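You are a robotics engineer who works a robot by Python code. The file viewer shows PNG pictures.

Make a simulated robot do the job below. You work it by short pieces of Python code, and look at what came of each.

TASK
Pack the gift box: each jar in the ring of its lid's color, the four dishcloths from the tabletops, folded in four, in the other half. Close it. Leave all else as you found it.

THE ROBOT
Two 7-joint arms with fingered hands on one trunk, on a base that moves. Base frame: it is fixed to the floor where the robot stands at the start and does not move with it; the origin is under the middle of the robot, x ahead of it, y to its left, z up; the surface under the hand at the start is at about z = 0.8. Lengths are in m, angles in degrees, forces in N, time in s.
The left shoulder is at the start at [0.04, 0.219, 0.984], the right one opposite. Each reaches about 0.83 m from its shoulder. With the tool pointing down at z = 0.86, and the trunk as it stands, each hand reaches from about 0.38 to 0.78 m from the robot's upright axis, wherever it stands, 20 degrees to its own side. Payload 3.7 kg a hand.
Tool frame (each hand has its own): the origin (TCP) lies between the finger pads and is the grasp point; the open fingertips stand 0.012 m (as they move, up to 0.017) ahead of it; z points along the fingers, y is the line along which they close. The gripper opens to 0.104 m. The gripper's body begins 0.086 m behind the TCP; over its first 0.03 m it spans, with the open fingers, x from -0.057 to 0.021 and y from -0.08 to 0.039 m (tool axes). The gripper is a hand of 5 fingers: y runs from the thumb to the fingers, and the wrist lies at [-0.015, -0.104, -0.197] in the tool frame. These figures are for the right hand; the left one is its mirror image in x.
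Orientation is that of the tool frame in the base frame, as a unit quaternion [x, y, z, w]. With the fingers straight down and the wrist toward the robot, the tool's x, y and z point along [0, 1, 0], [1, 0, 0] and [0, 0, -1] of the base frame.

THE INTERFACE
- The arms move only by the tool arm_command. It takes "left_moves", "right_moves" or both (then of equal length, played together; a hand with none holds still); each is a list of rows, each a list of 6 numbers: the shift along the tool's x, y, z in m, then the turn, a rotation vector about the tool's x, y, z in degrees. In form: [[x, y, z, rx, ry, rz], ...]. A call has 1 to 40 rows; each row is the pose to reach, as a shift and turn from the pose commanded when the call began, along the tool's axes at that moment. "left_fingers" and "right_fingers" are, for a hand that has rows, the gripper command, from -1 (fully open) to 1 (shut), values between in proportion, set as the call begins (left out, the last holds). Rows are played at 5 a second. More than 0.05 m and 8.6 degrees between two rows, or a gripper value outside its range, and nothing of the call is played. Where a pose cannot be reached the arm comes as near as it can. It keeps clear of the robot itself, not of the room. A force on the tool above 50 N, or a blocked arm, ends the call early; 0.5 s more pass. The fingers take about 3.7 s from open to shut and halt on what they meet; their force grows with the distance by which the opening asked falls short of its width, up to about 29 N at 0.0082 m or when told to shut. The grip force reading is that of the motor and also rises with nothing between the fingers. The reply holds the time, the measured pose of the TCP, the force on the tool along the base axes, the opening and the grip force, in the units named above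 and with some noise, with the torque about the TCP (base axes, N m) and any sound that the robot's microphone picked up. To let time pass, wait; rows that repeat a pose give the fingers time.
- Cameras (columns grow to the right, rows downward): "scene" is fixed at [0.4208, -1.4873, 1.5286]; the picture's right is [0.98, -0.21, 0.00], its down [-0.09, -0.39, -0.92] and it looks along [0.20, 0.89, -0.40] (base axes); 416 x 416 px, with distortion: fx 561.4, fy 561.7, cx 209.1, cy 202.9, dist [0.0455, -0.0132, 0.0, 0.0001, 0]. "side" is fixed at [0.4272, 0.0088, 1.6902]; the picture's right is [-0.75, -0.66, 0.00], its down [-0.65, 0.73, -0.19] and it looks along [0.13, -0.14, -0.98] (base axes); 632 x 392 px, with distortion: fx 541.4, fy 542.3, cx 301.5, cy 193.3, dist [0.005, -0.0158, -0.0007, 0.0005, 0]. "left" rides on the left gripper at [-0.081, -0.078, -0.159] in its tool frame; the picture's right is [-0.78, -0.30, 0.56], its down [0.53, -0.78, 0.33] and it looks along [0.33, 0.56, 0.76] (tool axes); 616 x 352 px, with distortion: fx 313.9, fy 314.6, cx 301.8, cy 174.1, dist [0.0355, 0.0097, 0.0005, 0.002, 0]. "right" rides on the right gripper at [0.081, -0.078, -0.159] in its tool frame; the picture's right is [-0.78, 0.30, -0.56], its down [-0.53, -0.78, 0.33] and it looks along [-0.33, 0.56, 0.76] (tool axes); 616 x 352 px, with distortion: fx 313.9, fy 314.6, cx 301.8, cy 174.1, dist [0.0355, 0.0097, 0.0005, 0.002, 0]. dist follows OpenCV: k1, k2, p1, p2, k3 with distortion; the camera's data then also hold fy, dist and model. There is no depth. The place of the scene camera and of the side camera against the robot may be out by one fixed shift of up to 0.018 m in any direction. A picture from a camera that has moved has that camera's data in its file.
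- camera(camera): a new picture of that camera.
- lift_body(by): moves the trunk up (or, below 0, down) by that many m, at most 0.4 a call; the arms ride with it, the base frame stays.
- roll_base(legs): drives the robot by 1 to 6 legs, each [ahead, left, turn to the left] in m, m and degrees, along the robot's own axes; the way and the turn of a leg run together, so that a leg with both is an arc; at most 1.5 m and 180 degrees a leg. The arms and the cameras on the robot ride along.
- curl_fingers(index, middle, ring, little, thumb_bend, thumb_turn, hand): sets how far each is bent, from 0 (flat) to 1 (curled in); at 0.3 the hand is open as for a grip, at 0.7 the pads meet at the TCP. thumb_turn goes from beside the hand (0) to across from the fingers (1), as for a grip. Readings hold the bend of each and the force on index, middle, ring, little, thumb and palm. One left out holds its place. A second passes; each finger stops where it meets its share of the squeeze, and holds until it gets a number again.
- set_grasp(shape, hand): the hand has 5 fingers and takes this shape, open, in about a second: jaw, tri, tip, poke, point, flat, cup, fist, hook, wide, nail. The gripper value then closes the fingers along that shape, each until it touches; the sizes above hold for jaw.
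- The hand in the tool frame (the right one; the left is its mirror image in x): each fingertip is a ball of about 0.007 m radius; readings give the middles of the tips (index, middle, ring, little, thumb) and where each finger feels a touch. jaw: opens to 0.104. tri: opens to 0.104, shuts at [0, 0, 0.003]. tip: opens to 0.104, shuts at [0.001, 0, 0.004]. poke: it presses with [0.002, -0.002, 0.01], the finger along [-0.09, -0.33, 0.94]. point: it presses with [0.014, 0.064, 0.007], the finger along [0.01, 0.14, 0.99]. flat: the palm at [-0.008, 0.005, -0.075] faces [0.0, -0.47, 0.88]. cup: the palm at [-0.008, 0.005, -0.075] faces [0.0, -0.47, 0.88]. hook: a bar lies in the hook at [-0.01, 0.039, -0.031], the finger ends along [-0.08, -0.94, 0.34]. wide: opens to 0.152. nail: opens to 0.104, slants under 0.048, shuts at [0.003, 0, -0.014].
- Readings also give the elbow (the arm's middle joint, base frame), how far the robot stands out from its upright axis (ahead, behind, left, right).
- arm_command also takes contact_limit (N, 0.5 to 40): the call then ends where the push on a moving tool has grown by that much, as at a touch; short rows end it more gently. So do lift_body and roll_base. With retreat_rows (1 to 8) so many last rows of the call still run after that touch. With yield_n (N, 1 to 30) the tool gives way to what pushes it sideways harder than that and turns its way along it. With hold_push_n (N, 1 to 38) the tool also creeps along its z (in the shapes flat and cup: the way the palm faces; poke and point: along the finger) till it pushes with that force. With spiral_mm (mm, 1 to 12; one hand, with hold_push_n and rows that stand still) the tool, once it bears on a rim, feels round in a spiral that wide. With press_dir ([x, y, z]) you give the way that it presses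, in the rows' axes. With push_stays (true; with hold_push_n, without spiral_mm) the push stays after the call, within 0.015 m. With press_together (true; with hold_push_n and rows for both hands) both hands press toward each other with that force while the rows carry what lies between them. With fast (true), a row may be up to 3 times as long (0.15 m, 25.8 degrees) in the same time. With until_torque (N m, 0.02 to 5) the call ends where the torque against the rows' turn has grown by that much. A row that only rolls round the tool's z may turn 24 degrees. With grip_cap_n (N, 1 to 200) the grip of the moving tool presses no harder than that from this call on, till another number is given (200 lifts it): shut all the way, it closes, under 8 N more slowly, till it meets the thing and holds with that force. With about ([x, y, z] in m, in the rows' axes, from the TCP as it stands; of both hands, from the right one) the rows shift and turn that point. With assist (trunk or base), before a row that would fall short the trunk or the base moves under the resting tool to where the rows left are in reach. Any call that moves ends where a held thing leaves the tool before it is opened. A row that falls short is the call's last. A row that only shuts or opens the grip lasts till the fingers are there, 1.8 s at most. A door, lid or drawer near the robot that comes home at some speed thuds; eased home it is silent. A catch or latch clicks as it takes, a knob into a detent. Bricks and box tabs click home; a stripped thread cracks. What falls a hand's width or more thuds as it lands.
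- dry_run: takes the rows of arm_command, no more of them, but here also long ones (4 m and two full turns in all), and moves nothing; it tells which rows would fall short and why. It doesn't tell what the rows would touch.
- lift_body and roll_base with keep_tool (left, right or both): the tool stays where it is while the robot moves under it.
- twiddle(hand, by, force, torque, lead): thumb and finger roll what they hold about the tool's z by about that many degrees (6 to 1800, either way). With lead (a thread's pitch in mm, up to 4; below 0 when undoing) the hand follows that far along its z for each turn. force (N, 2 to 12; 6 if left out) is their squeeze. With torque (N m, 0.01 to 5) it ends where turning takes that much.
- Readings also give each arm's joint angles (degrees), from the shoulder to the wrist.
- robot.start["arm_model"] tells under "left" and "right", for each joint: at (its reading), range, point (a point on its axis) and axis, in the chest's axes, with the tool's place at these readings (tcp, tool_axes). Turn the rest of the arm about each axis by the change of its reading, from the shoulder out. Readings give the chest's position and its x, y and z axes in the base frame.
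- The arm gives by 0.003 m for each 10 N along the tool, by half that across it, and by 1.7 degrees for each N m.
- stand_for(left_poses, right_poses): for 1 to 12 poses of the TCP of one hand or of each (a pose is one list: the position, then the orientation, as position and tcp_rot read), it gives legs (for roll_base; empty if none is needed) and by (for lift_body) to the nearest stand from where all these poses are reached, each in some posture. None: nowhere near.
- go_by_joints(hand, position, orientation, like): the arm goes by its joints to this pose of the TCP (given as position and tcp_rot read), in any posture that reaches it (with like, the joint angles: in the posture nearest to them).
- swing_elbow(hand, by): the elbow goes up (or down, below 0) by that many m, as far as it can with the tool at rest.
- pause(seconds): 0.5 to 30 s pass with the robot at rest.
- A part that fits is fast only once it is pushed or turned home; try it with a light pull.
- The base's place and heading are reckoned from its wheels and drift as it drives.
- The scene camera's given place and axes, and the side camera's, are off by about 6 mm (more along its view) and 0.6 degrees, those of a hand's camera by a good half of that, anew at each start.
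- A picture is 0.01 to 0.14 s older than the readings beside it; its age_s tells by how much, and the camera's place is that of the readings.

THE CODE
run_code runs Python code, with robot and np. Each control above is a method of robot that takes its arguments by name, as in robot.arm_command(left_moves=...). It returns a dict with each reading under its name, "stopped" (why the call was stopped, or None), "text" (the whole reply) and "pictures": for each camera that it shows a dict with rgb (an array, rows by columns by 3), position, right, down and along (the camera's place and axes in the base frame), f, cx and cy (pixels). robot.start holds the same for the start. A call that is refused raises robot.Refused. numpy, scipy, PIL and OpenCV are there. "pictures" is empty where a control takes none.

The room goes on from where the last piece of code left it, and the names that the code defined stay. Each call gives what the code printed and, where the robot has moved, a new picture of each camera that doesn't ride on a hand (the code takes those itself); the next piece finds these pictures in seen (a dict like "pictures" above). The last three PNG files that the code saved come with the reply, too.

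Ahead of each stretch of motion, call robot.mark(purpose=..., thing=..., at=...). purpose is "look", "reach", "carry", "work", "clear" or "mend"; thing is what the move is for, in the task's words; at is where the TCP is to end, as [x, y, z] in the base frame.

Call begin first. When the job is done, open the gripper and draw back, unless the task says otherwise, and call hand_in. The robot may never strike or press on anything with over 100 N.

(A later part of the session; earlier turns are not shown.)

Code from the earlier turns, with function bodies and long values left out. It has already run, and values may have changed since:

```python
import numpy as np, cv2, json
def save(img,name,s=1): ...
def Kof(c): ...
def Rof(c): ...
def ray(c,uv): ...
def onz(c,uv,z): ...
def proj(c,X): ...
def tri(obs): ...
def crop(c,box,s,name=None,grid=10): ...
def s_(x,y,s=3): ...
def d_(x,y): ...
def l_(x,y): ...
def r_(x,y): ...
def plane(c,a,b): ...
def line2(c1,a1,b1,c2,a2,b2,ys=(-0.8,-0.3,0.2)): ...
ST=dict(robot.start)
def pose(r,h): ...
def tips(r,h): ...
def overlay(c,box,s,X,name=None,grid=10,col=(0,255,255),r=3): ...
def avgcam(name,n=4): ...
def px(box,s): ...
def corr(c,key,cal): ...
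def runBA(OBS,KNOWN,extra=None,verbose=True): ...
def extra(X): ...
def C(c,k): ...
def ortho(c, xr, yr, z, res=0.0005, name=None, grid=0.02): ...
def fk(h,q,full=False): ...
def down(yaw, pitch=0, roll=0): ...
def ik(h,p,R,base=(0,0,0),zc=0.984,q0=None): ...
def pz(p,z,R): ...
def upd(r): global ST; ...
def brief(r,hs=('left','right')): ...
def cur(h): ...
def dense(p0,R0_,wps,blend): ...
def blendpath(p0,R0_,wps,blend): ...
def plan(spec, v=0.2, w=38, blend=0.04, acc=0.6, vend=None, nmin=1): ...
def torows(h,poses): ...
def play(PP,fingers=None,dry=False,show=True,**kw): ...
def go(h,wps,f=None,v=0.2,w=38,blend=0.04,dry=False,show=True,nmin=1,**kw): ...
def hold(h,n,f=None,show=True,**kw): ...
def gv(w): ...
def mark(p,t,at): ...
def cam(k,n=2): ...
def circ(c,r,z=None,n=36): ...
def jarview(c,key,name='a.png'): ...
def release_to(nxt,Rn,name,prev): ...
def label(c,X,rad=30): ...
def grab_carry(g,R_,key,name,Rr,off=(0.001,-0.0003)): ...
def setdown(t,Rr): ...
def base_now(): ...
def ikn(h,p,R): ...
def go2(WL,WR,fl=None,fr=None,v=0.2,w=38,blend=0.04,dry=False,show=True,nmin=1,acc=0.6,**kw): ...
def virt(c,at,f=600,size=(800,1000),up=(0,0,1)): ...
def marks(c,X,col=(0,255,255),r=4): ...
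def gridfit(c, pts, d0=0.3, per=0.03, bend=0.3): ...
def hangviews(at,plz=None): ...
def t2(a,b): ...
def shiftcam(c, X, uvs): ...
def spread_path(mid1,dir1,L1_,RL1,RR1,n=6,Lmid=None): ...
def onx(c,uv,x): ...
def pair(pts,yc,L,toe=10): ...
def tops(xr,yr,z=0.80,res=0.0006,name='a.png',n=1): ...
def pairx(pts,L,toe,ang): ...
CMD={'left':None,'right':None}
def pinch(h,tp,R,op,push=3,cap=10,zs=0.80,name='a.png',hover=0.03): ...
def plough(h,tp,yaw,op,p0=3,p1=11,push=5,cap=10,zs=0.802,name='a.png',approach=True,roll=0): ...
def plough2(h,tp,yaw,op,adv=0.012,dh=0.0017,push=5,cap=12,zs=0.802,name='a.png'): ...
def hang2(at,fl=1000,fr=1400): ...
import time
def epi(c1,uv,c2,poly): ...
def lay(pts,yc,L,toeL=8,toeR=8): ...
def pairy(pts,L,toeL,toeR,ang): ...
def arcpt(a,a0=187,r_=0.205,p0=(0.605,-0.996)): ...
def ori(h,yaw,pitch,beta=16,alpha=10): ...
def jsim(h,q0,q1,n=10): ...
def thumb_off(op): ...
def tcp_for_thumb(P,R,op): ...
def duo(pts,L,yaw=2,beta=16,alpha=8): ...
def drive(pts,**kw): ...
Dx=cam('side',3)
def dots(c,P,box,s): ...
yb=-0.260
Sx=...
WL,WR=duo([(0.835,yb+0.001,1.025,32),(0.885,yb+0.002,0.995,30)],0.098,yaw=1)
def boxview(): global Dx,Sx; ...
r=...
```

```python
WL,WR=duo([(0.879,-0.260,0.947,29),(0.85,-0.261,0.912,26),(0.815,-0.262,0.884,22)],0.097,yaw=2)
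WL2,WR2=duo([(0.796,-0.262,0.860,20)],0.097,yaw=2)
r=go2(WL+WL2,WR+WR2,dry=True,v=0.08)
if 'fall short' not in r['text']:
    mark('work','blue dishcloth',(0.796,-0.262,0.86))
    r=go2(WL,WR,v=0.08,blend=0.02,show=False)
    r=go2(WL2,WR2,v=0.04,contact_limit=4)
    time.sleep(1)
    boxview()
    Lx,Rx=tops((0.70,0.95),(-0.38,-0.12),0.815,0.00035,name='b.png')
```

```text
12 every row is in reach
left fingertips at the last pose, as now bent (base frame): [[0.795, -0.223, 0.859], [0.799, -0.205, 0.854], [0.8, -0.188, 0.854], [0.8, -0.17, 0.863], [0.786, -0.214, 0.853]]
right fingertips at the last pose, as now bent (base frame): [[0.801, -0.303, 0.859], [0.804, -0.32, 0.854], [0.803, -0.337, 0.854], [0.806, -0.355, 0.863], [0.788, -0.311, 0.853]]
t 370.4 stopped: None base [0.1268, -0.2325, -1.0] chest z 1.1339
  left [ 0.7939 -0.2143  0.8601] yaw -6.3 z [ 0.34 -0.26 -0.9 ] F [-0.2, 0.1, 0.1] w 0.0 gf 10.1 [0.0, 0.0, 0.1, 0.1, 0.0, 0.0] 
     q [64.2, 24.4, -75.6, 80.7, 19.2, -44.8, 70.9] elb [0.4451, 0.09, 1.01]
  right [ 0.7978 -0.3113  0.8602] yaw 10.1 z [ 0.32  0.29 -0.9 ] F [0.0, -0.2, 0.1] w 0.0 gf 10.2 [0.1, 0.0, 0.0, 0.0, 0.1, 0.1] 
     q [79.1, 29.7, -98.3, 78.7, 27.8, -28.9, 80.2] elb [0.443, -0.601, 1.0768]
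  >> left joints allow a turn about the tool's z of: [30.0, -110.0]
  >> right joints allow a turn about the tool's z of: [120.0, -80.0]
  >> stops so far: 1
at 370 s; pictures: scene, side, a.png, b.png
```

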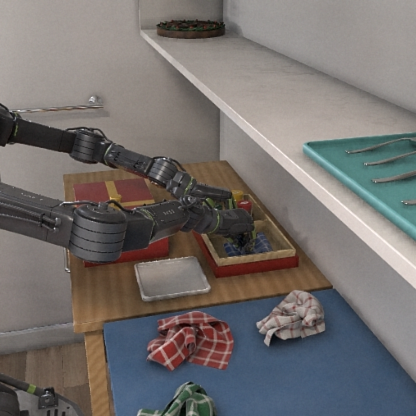

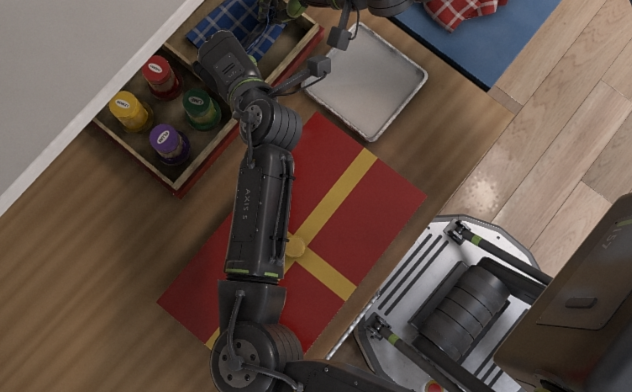

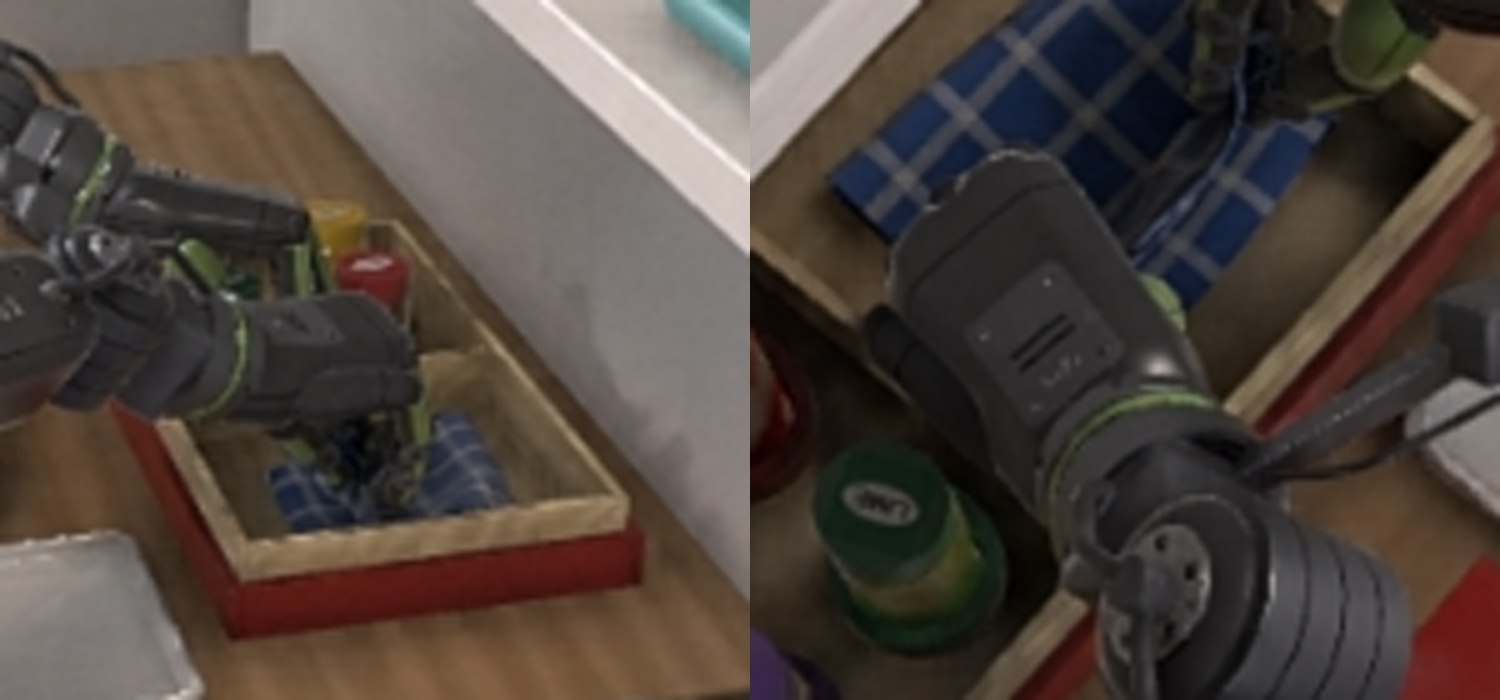

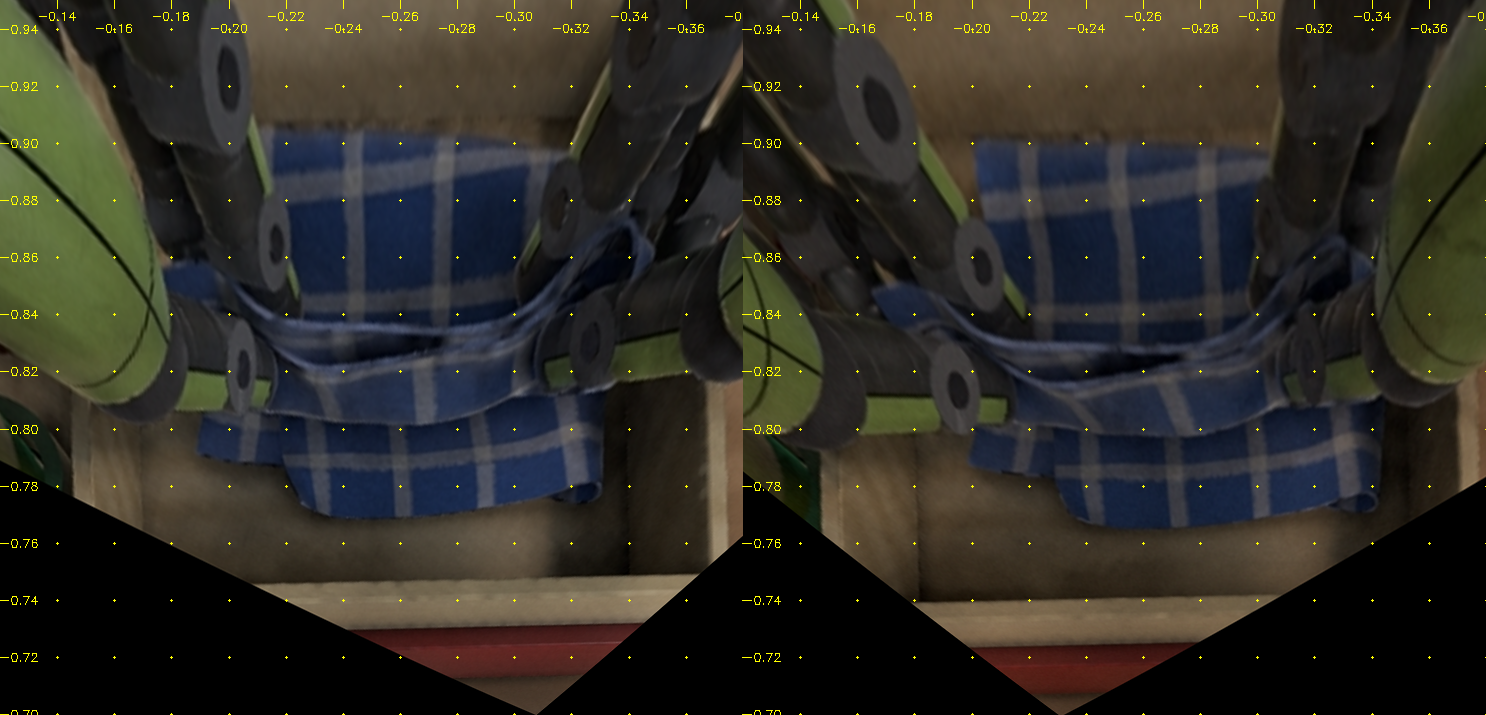

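```python
WL,WR=duo([(0.785,-0.262,0.857,30)],0.097,yaw=2)
r=go2(WL,WR,v=0.04,w=20,contact_limit=4,show=False);print(r['stopped'])
mark('clear','blue dishcloth',(0.72,-0.262,0.96))
hold(['left','right'],4,f=gv(0.025),show=False)
WL,WR=duo([(0.772,-0.262,0.872,24),(0.745,-0.262,0.92,15),(0.72,-0.262,0.97,10)],0.11,yaw=2)
r=go2(WL,WR,v=0.1,blend=0.015)
if r['stopped']: r=go2(WL[1:],WR[1:],v=0.1,blend=0.015)
time.sleep(1)
boxview()
Lx,Rx=tops((0.70,0.95),(-0.38,-0.12),0.817,0.00035,name='b.png')
```

```text
None
t 375.3 stopped: None base [0.1268, -0.2325, -1.0] chest z 1.1336
  left [ 0.7177 -0.2079  0.97  ] yaw -5.9 z [ 0.17 -0.26 -0.95] F [-0.1, -0.4, -0.5] w 0.0254 gf 0.0 [0.0, 0.0, 0.0, 0.0, 0.0, 0.1] 
     q [75.7, 31.2, -71.2, 100.2, 42.3, -67.7, 67.7] elb [0.4501, 0.1251, 1.071]
  right [ 0.7211 -0.3178  0.9707] yaw 9.6 z [ 0.16  0.28 -0.95] F [0.0, 0.2, -0.4] w 0.0257 gf 0.0 [0.0, 0.0, 0.1, 0.1, 0.0, 0.1] 
     q [97.4, 38.5, -100.2, 99.2, 56.1, -44.8, 71.1] elb [0.421, -0.6428, 1.1639]
  >> left joints allow a turn about the tool's z of: [140.0, -140.0]
  >> right joints allow a turn about the tool's z of: [140.0, -20.0]
  >> stops so far: 1
at 375 s; pictures: scene, side, a.png, b.png
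```

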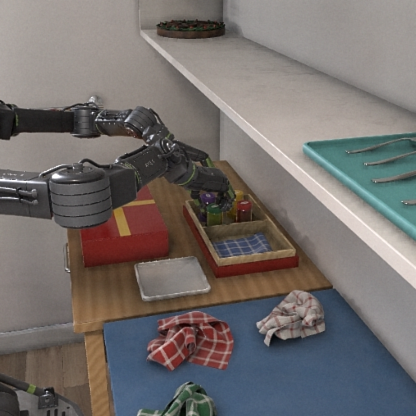

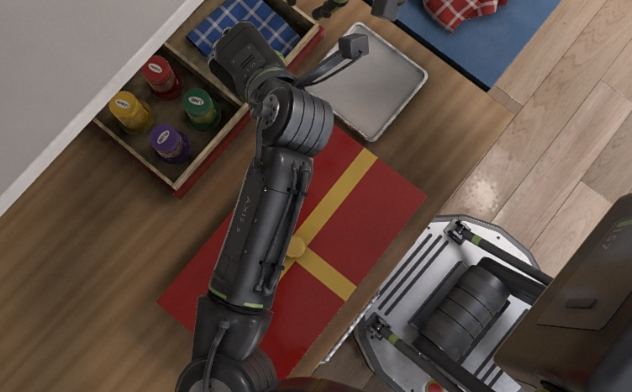

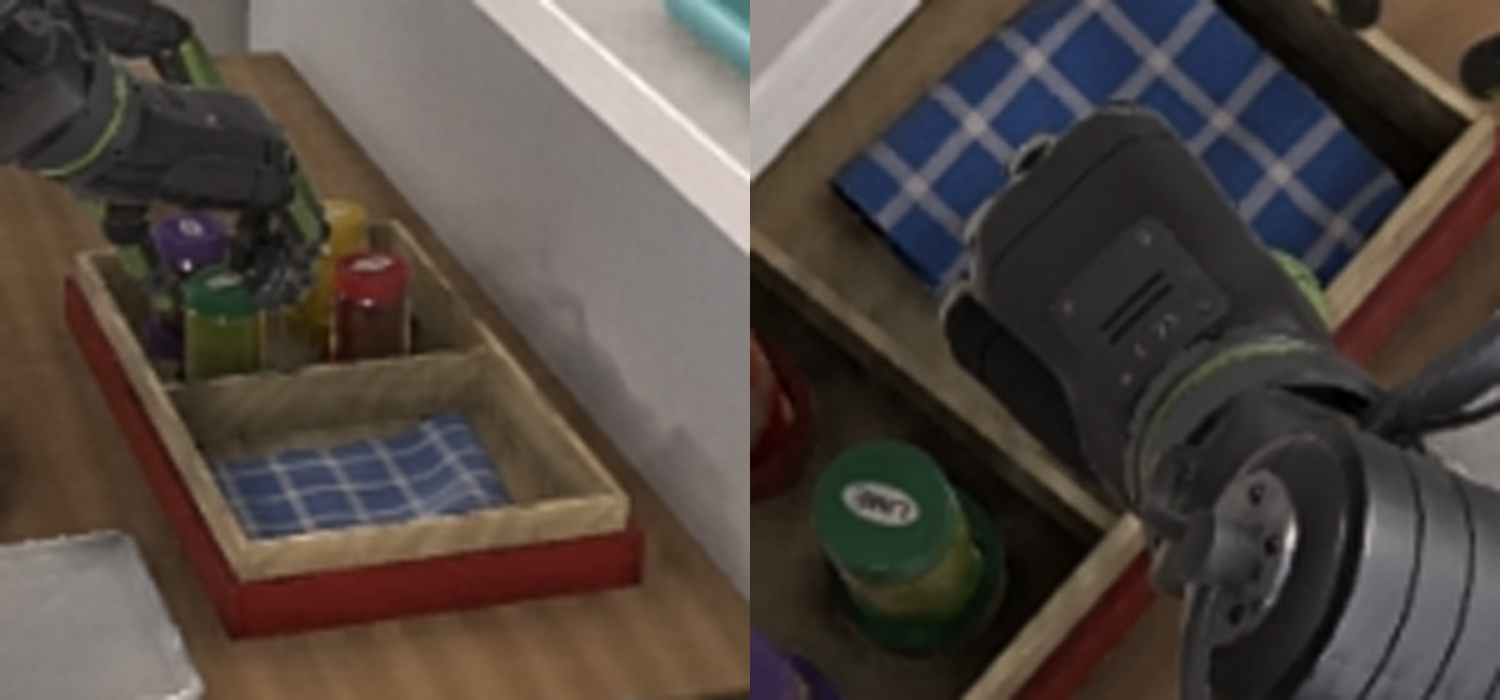

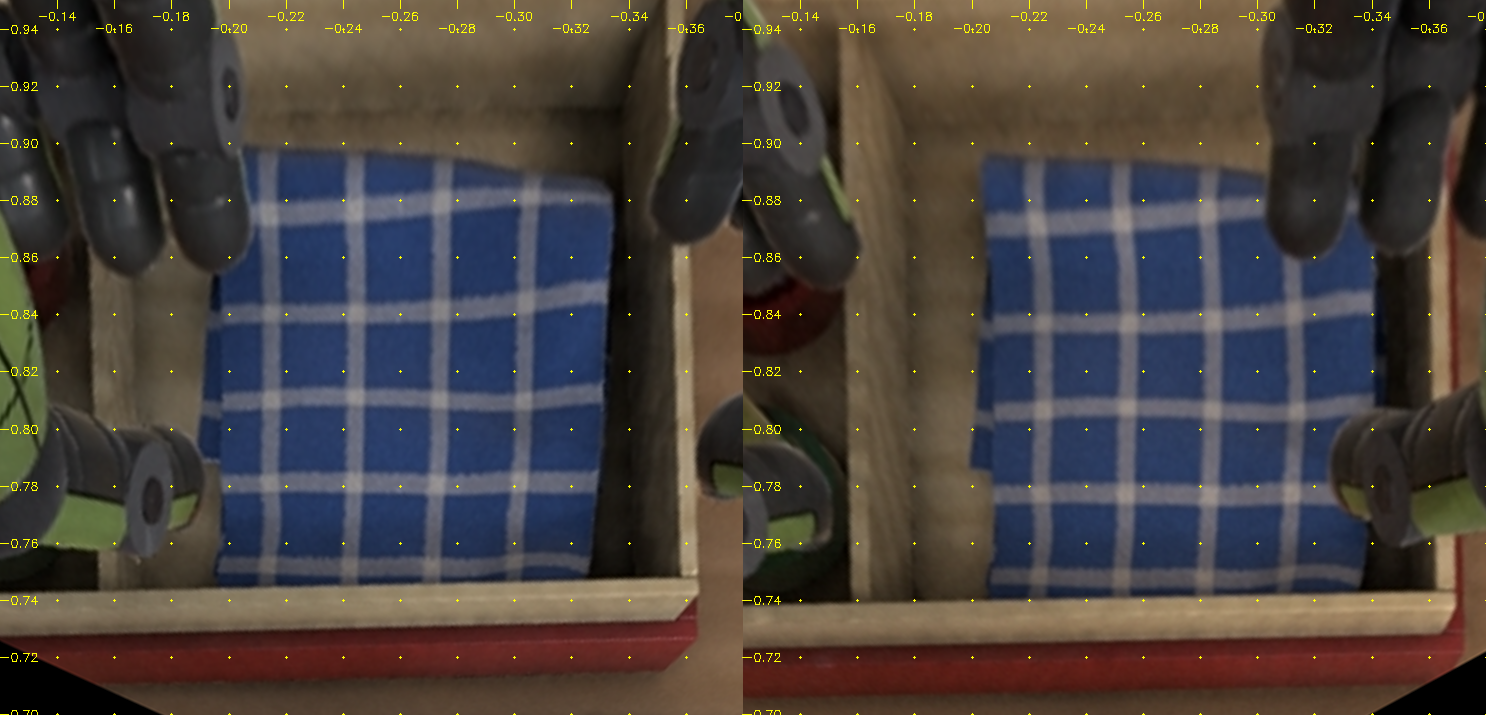

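```python
Rr=down(3,6)
WL=[((0.66,-0.14,1.0),down(-10,10)),((0.62,-0.08,1.03),down(-15,10))]
WR=[((0.79,-0.29,0.92),ori('right',2,8,4,4)),((0.826,-0.278,0.845),Rr)]
r=go2(WL,WR,dry=True,v=0.14)
if 'fall short' not in r['text']:
    mark('mend','blue dishcloth',(0.852,-0.278,0.815))
    go2(WL,WR,fr=gv(0.004),fl=gv(0.045),v=0.14,show=False)
    r=go('right',[((0.826,-0.278,0.80),Rr)],v=0.04,contact_limit=1.5)
    print(tips(r,'right'))
    Rx=cam('right',2)
    save(ortho(Rx,(0.70,0.95),(-0.38,-0.12),0.815,0.00035,None,0.02),'b.png')
```

```text
8 every row is in reach
left fingertips at the last pose, as now bent (base frame): [[0.637, -0.091, 1.03], [0.641, -0.075, 1.03], [0.646, -0.059, 1.034], [0.649, -0.045, 1.046], [0.6, -0.075, 1.024]]
right fingertips at the last pose, as now bent (base frame): [[0.845, -0.272, 0.843], [0.847, -0.289, 0.843], [0.847, -0.305, 0.847], [0.848, -0.32, 0.859], [0.806, -0.28, 0.84]]
t 379.7 stopped: stopped in row 5 (right hand): the force on the tool changed by as much as was asked; the commanded pose now lies on the row's line, as far along as the tool got base [0.1268, -0.2325, -1.0] chest z 1.1332
  right [ 0.826  -0.2781  0.8211] yaw 3.1 z [ 0.1   0.   -0.99] F [-0.2, -0.2, 1.4] w 0.0046 gf 0.0 [0.0, 0.1, 0.1, 0.0, 0.0, 0.0] 
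     q [83.1, 6.0, -105.2, 49.4, 57.1, -44.6, 60.2] elb [0.48, -0.4759, 1.09]
  >> right joints allow a turn about the tool's z of: [40.0, -20.0]
  >> stops so far: 1
  >> stopped in row 5 (right hand): the force on the tool changed by as much as was asked; the commanded pose now lies on the row's line, as far along as the tool got
[[ 0.8356 -0.2718  0.8182]
 [ 0.8363 -0.2882  0.818 ]
 [ 0.8378 -0.3041  0.8223]
 [ 0.8393 -0.3205  0.8341]
 [ 0.8164 -0.2781  0.8171]]
at 380 s; pictures: scene, side, b.png
```

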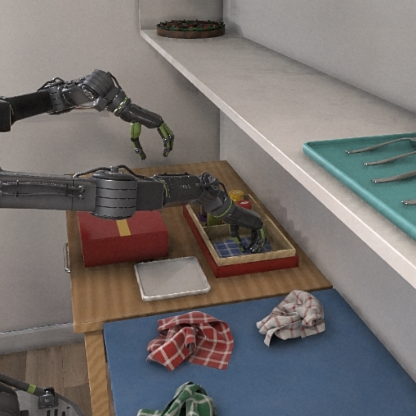

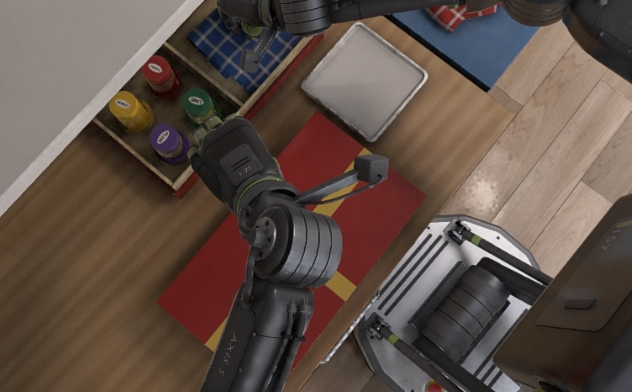

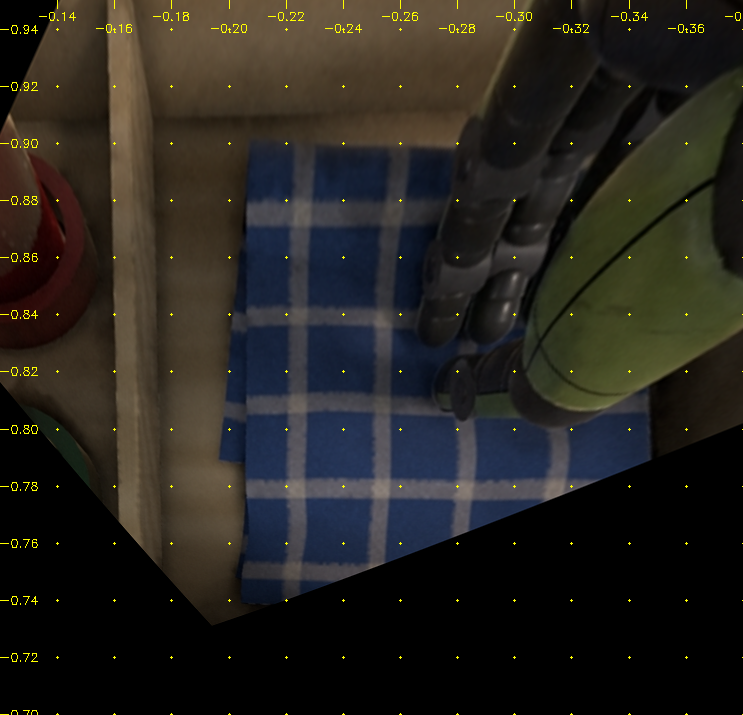

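```python
r=go('right',[((0.853,-0.277,0.8211),Rr)],v=0.025,hold_push_n=1.5);CMD['right']=None
Rx=cam('right',2)
p,_=cur('right')
r=go('right',[(p+[0,0,0.03],Rr),((0.78,-0.29,0.94),down(3,4))],v=0.12,f=gv(0.045))
Rx2=cam('right',2)
save(np.hstack([ortho(c,(0.70,0.95),(-0.38,-0.12),0.815,0.00035,None,0.02) for c in (Rx,Rx2)]),'b.png')
boxview()
```

```text
t 381.3 stopped: None base [0.1268, -0.2325, -1.0] chest z 1.1332
  right [ 0.8536 -0.2767  0.8216] yaw 2.7 z [ 0.11  0.01 -0.99] F [-0.4, 0.2, 1.0] w 0.005 gf 0.1 [0.0, 0.0, 0.0, 0.0, 0.0, 0.0] 
     q [80.8, -0.6, -102.0, 33.4, 62.9, -41.2, 48.6] elb [0.478, -0.4392, 1.0791]
  >> right joints allow a turn about the tool's z of: [20.0, -20.0]
  >> stops so far: 1
t 383.2 stopped: None base [0.1268, -0.2325, -1.0] chest z 1.1337
  right [ 0.7793 -0.2908  0.94  ] yaw 3.3 z [ 0.07  0.   -1.  ] F [0.2, 0.4, 0.0] w 0.0446 gf 0.1 [0.1, 0.0, 0.1, 0.0, 0.0, 0.1] 
     q [95.9, 17.2, -100.4, 73.3, 61.5, -60.0, 62.9] elb [0.472, -0.537, 1.162]
  >> right joints allow a turn about the tool's z of: [70.0, -80.0]
  >> stops so far: 1
at 383 s; pictures: scene, side, b.png, a.png
```

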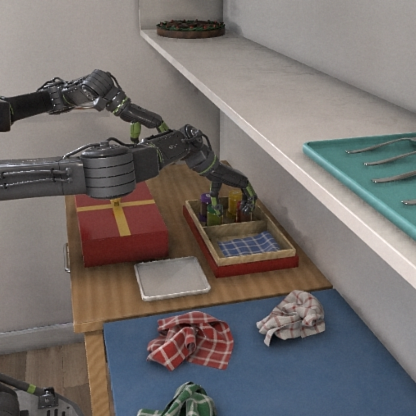

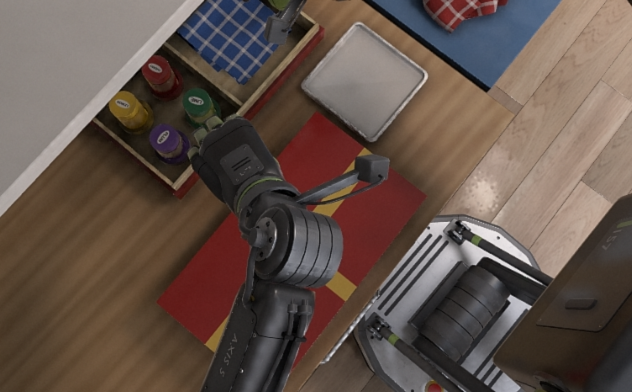

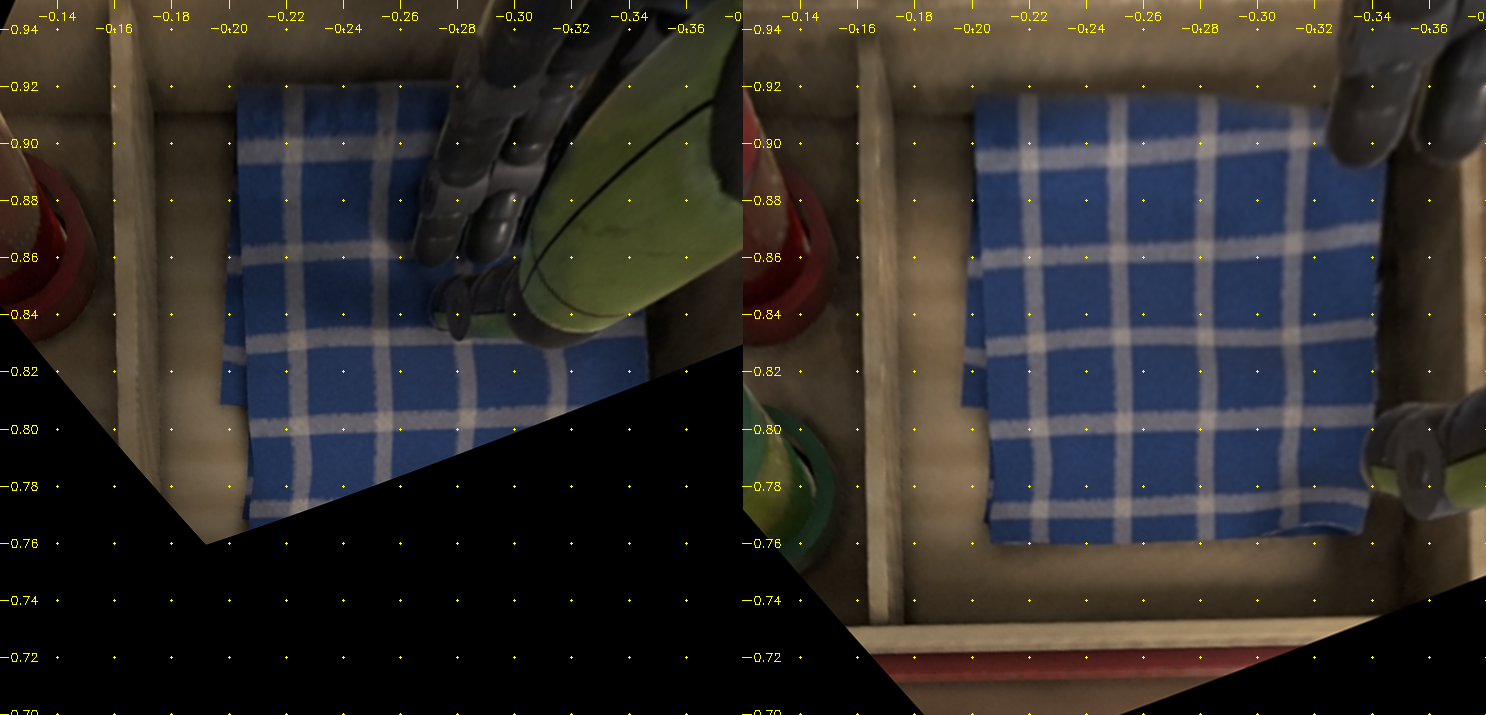

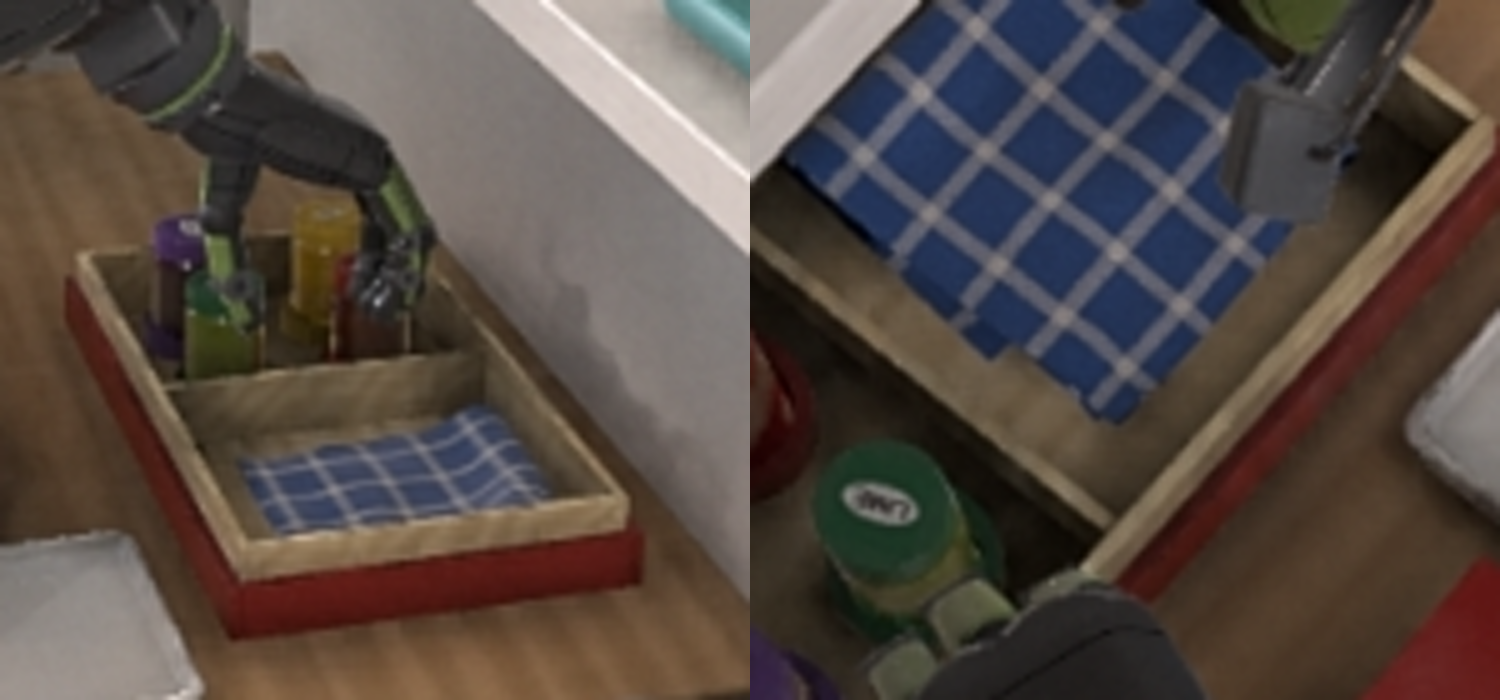

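```python
RLp=down(-28,2.2);RRp=ori('right',0,2,3,34)
WL=[((0.72,-0.19,0.94),down(-24,4)),((0.775,-0.216,0.86),RLp)]
WR=[((0.775,-0.32,0.93),ori('right',0,3,6,25)),((0.772,-0.325,0.90),RRp)]
r=go2(WL,WR,dry=True,v=0.14)
if 'fall short' not in r['text']:
    mark('mend','blue dishcloth',(0.775,-0.216,0.82))
    r=go2(WL,WR,fl=gv(0.03),fr=gv(0.03),v=0.14)
    Lx,Rx=tops((0.70,0.88),(-0.38,-0.14),0.811,0.00032,name='b.png',n=2)
    print(tips(ST,'left'),Lx['position'],Rx['position'])
```

```text
11 every row is in reach
left fingertips at the last pose, as now bent (base frame): [[0.797, -0.236, 0.858], [0.805, -0.221, 0.858], [0.814, -0.206, 0.862], [0.822, -0.194, 0.874], [0.747, -0.203, 0.857]]
right fingertips at the last pose, as now bent (base frame): [[0.792, -0.305, 0.898], [0.801, -0.319, 0.897], [0.811, -0.332, 0.901], [0.821, -0.344, 0.913], [0.745, -0.343, 0.895]]
t 386.4 stopped: None base [0.1268, -0.2325, -1.0] chest z 1.1329
  left [ 0.775  -0.2175  0.8608] yaw -28.0 z [ 0.04 -0.02 -1.  ] F [-0.5, -0.1, 0.6] w 0.0307 gf 0.1 [0.0, 0.1, 0.0, 0.1, 0.1, 0.0] 
     q [74.2, 18.3, -77.0, 68.0, 57.1, -54.8, 25.8] elb [0.472, 0.058, 1.054]
  right [ 0.7709 -0.3259  0.8996] yaw 34.0 z [ 0.03  0.05 -1.  ] F [0.0, -0.1, -0.7] w 0.0297 gf 0.1 [0.0, 0.0, 0.1, 0.1, 0.0, 0.1] 
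     q [88.7, 27.0, -95.6, 70.5, 84.5, -43.9, 11.9] elb [0.455, -0.5882, 1.125]
  >> left joints allow a turn about the tool's z of: [50.0, -90.0]
  >> right joints allow a turn about the tool's z of: [110.0, -50.0]
  >> stops so far: 1
[[ 0.7919 -0.2331  0.8577]
 [ 0.8001 -0.2177  0.8581]
 [ 0.8082 -0.2044  0.8614]
 [ 0.8164 -0.1903  0.8739]
 [ 0.7546 -0.2065  0.8573]] [ 0.6624 -0.2519  1.014 ] [ 0.6576 -0.3107  1.055 ]
at 386 s; pictures: scene, side, b.png
```

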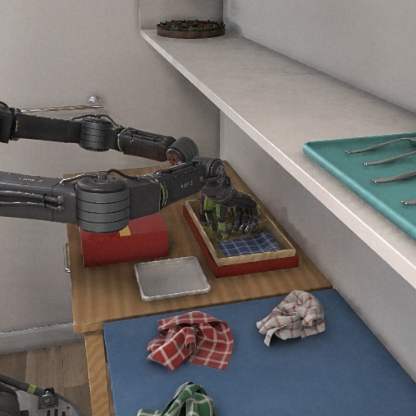

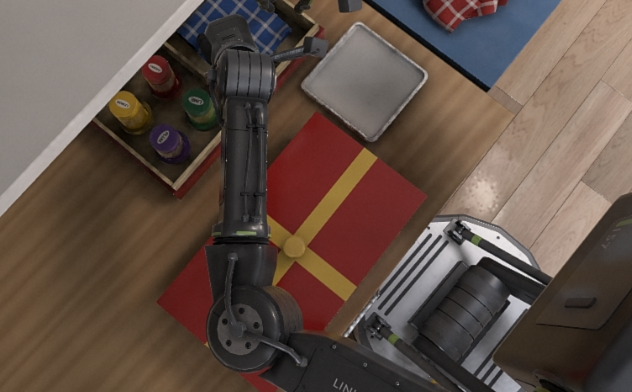

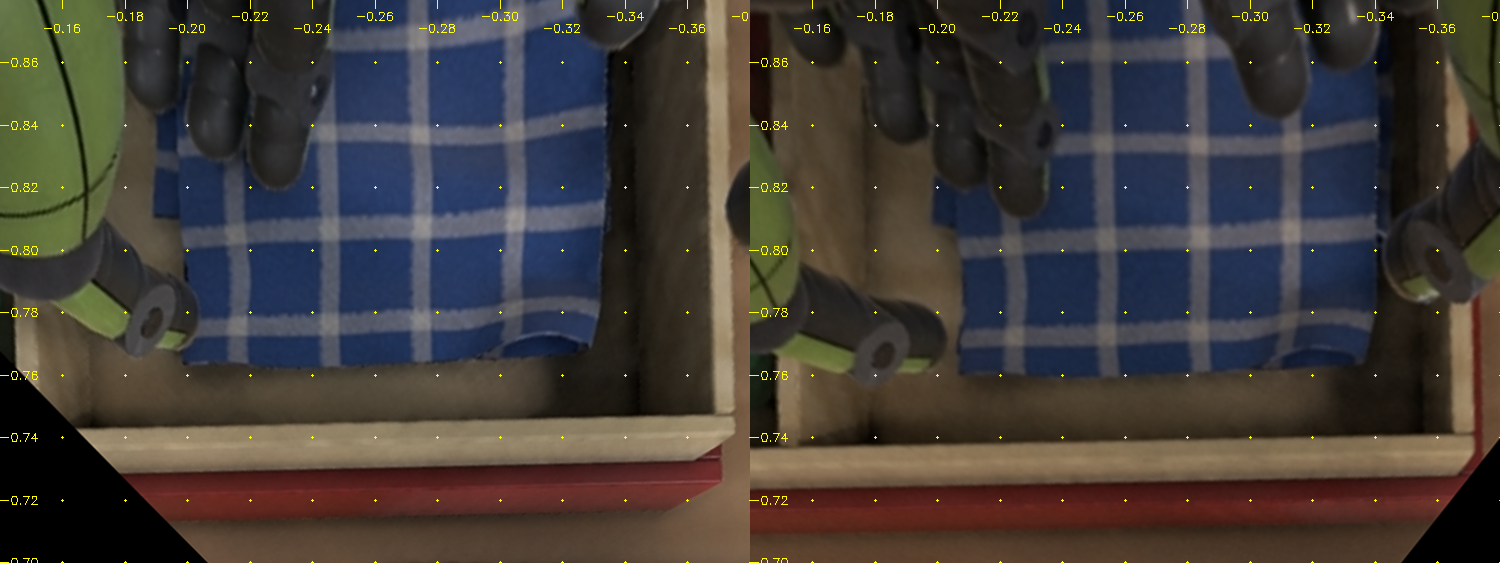

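```python
tp=(0.7745,-0.2175)
go('left',[((*tp,0.835),RLp)],v=0.06,show=False,contact_limit=4)
r=go('left',[((*tp,0.805),RLp)],v=0.04,contact_limit=1.5,show=False)
print(r['left_position'],r['stopped'],tips(r,'left')[[0,1,4]])
ca=cam('left',1)
r=hold('left',7,f=1,hold_push_n=2,grip_cap_n=10);CMD['left']=None
print(r['left_fingertips'])
cb=cam('left',2);cc=cam('right',2)
save(np.hstack([virt(c,(0.775,-0.24,0.815),1400,(520,600))['rgb'] for c in (ca,cb,cc)]),'a.png')
```

```text
[0.7749, -0.2192, 0.8195] stopped in row 3 (left hand): the force on the tool changed by as much as was asked; the commanded pose now lies on the row's line, as far along as the tool got [[ 0.7918 -0.2348  0.8164]
 [ 0.7989 -0.22    0.8157]
 [ 0.7545 -0.2082  0.816 ]]
t 392.7 stopped: None base [0.1268, -0.2325, -1.0] chest z 1.1329
  left [ 0.7745 -0.2191  0.8205] yaw -28.0 z [ 0.04 -0.02 -1.  ] F [-0.4, 0.2, 2.4] w 0.0 gf 9.9 [0.0, 0.1, 0.0, 0.0, 0.0, 0.0] 
     q [70.3, 17.0, -77.5, 65.0, 54.4, -50.8, 25.4] elb [0.467, 0.0502, 1.0331]
  >> left joints allow a turn about the tool's z of: [50.0, -80.0]
  >> stops so far: 1
[[-0.005, -0.0011, 0.0031], [0.0111, 0.0034, 0.0036], [0.0278, -0.0015, 0.0], [0.0425, 0.0013, -0.0125], [0.0028, -0.0073, 0.0034]]
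at 393 s; pictures: scene, side, a.png
```

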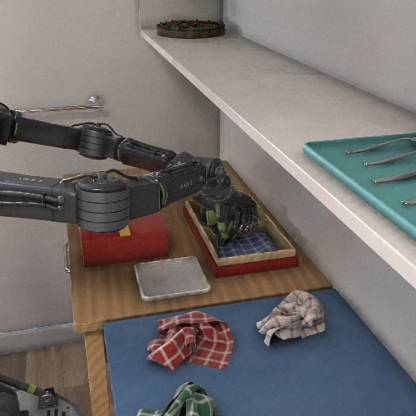

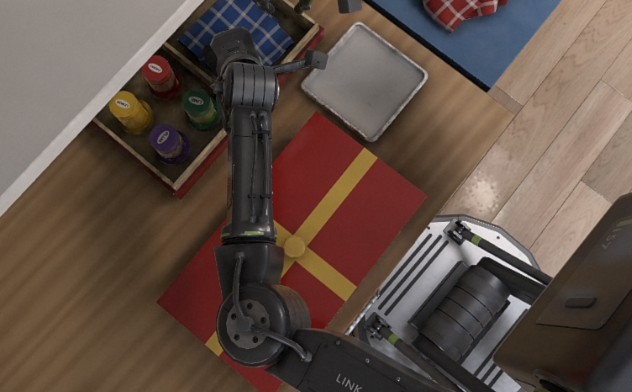

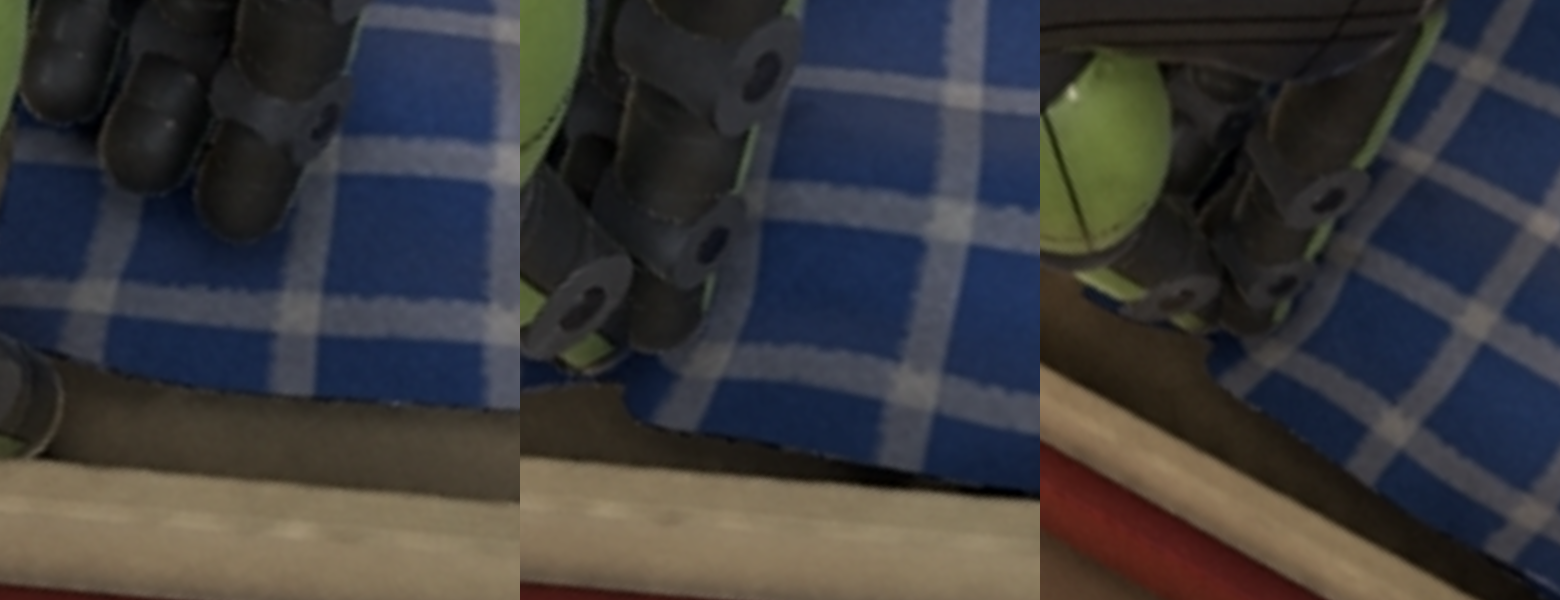

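```python
r=go('left',[((0.778,-0.219,0.85),down(-26,8))],v=0.05)
time.sleep(1)
cb=cam('left',2);cc=cam('right',2)
save(np.hstack([virt(c,(0.78,-0.25,0.825),1200,(750,700))['rgb'] for c in (cb,cc)]),'a.png')
```

```text
t 393.9 stopped: None base [0.1268, -0.2325, -1.0] chest z 1.1329
  left [ 0.7784 -0.2182  0.8501] yaw -26.1 z [ 0.13 -0.06 -0.99] F [0.3, 0.2, 0.0] w 0.0 gf 10.0 [0.0, 0.0, 0.1, 0.0, 0.0, 0.2] 
     q [70.5, 20.0, -76.1, 72.1, 47.7, -50.8, 32.6] elb [0.464, 0.0671, 1.036]
  >> left joints allow a turn about the tool's z of: [60.0, -90.0]
  >> stops so far: 1
at 395 s; pictures: scene, side, a.png
```

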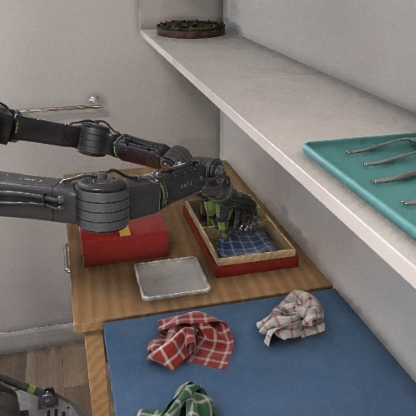

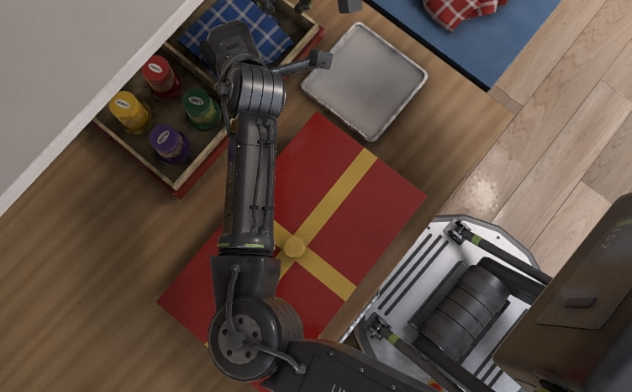

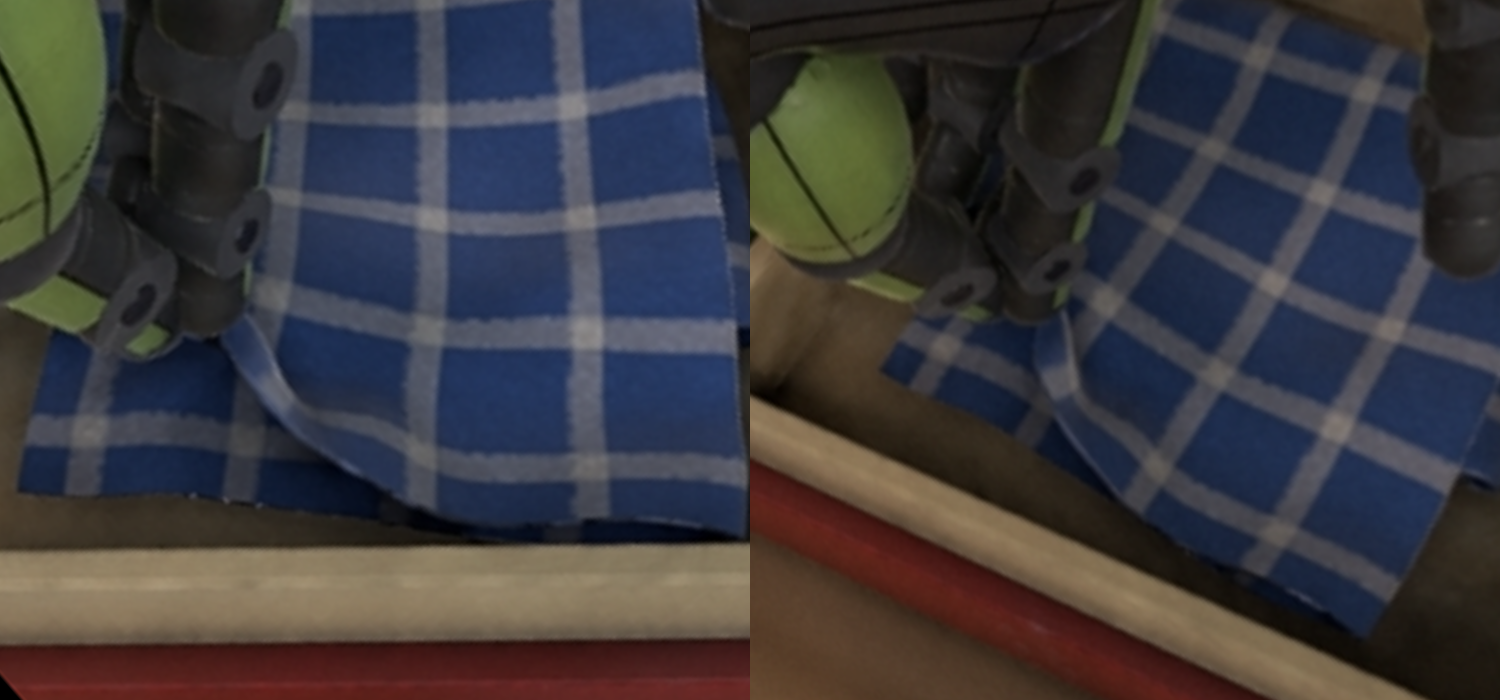

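```python
WL=[((0.765,-0.23,0.96),down(-15,18)),((0.68,-0.23,1.07),down(-8,24)),((0.61,-0.20,1.19),down(-5,14)),((0.585,-0.15,1.275),down(-5,4))]
WR=[((0.73,-0.38,0.96),down(20,8,15)),((0.65,-0.41,1.0),down(12,4,40)),((0.59,-0.40,1.03),down(6,0,62)),((0.56,-0.37,1.045),down(4,0,76))]
r=go2(WL,WR,dry=True,v=0.16)
if 'fall short' not in r['text']:
    mark('mend','blue dishcloth',(0.585,-0.15,1.275))
    r=go2(WL,WR,v=0.16)
    time.sleep(3)
    Lx=cam('left',1);Rx=cam('right',1)
    vl=virt(Lx,(0.585,-0.15,1.08),1400,(750,1000));vr=virt(Rx,(0.585,-0.15,1.08),1000,(750,1000))
    save(np.hstack([vl['rgb'],vr['rgb']]),'a.png')
```

```text
17 every row is in reach
left fingertips at the last pose, as now bent (base frame): [[0.583, -0.156, 1.272], [0.59, -0.14, 1.27], [0.586, -0.123, 1.275], [0.59, -0.108, 1.287], [0.578, -0.147, 1.271]]
right fingertips at the last pose, as now bent (base frame): [[0.581, -0.364, 1.05], [0.581, -0.368, 1.034], [0.582, -0.376, 1.019], [0.585, -0.391, 1.007], [0.536, -0.369, 1.045]]
t 400.3 stopped: None base [0.1268, -0.2325, -1.0] chest z 1.1334
  left [ 0.5854 -0.1507  1.2745] yaw -5.2 z [ 0.07 -0.   -1.  ] F [0.3, -0.8, -0.4] w 0.0 gf 2.3 [0.0, 0.1, 0.0, 0.1, 0.1, 0.0] 
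     q [126.1, 29.0, -72.7, 91.2, 87.2, -102.8, 58.1] elb [0.4041, 0.1149, 1.3079]
  right [ 0.5595 -0.3714  1.0453] yaw 4.0 z [-0.07  0.97 -0.24] F [-0.2, -0.5, -0.3] w 0.0297 gf 0.1 [0.0, 0.0, 0.0, 0.0, 0.0, 0.1] 
     q [65.4, 76.8, -73.6, 122.9, 136.2, -14.0, 25.0] elb [0.2449, -0.762, 1.1009]
  >> left joints allow a turn about the tool's z of: [110.0, -90.0]
  >> right joints allow a turn about the tool's z of: [0.0, 0.0]
  >> stops so far: 1
at 402 s; pictures: scene, side, a.png
```

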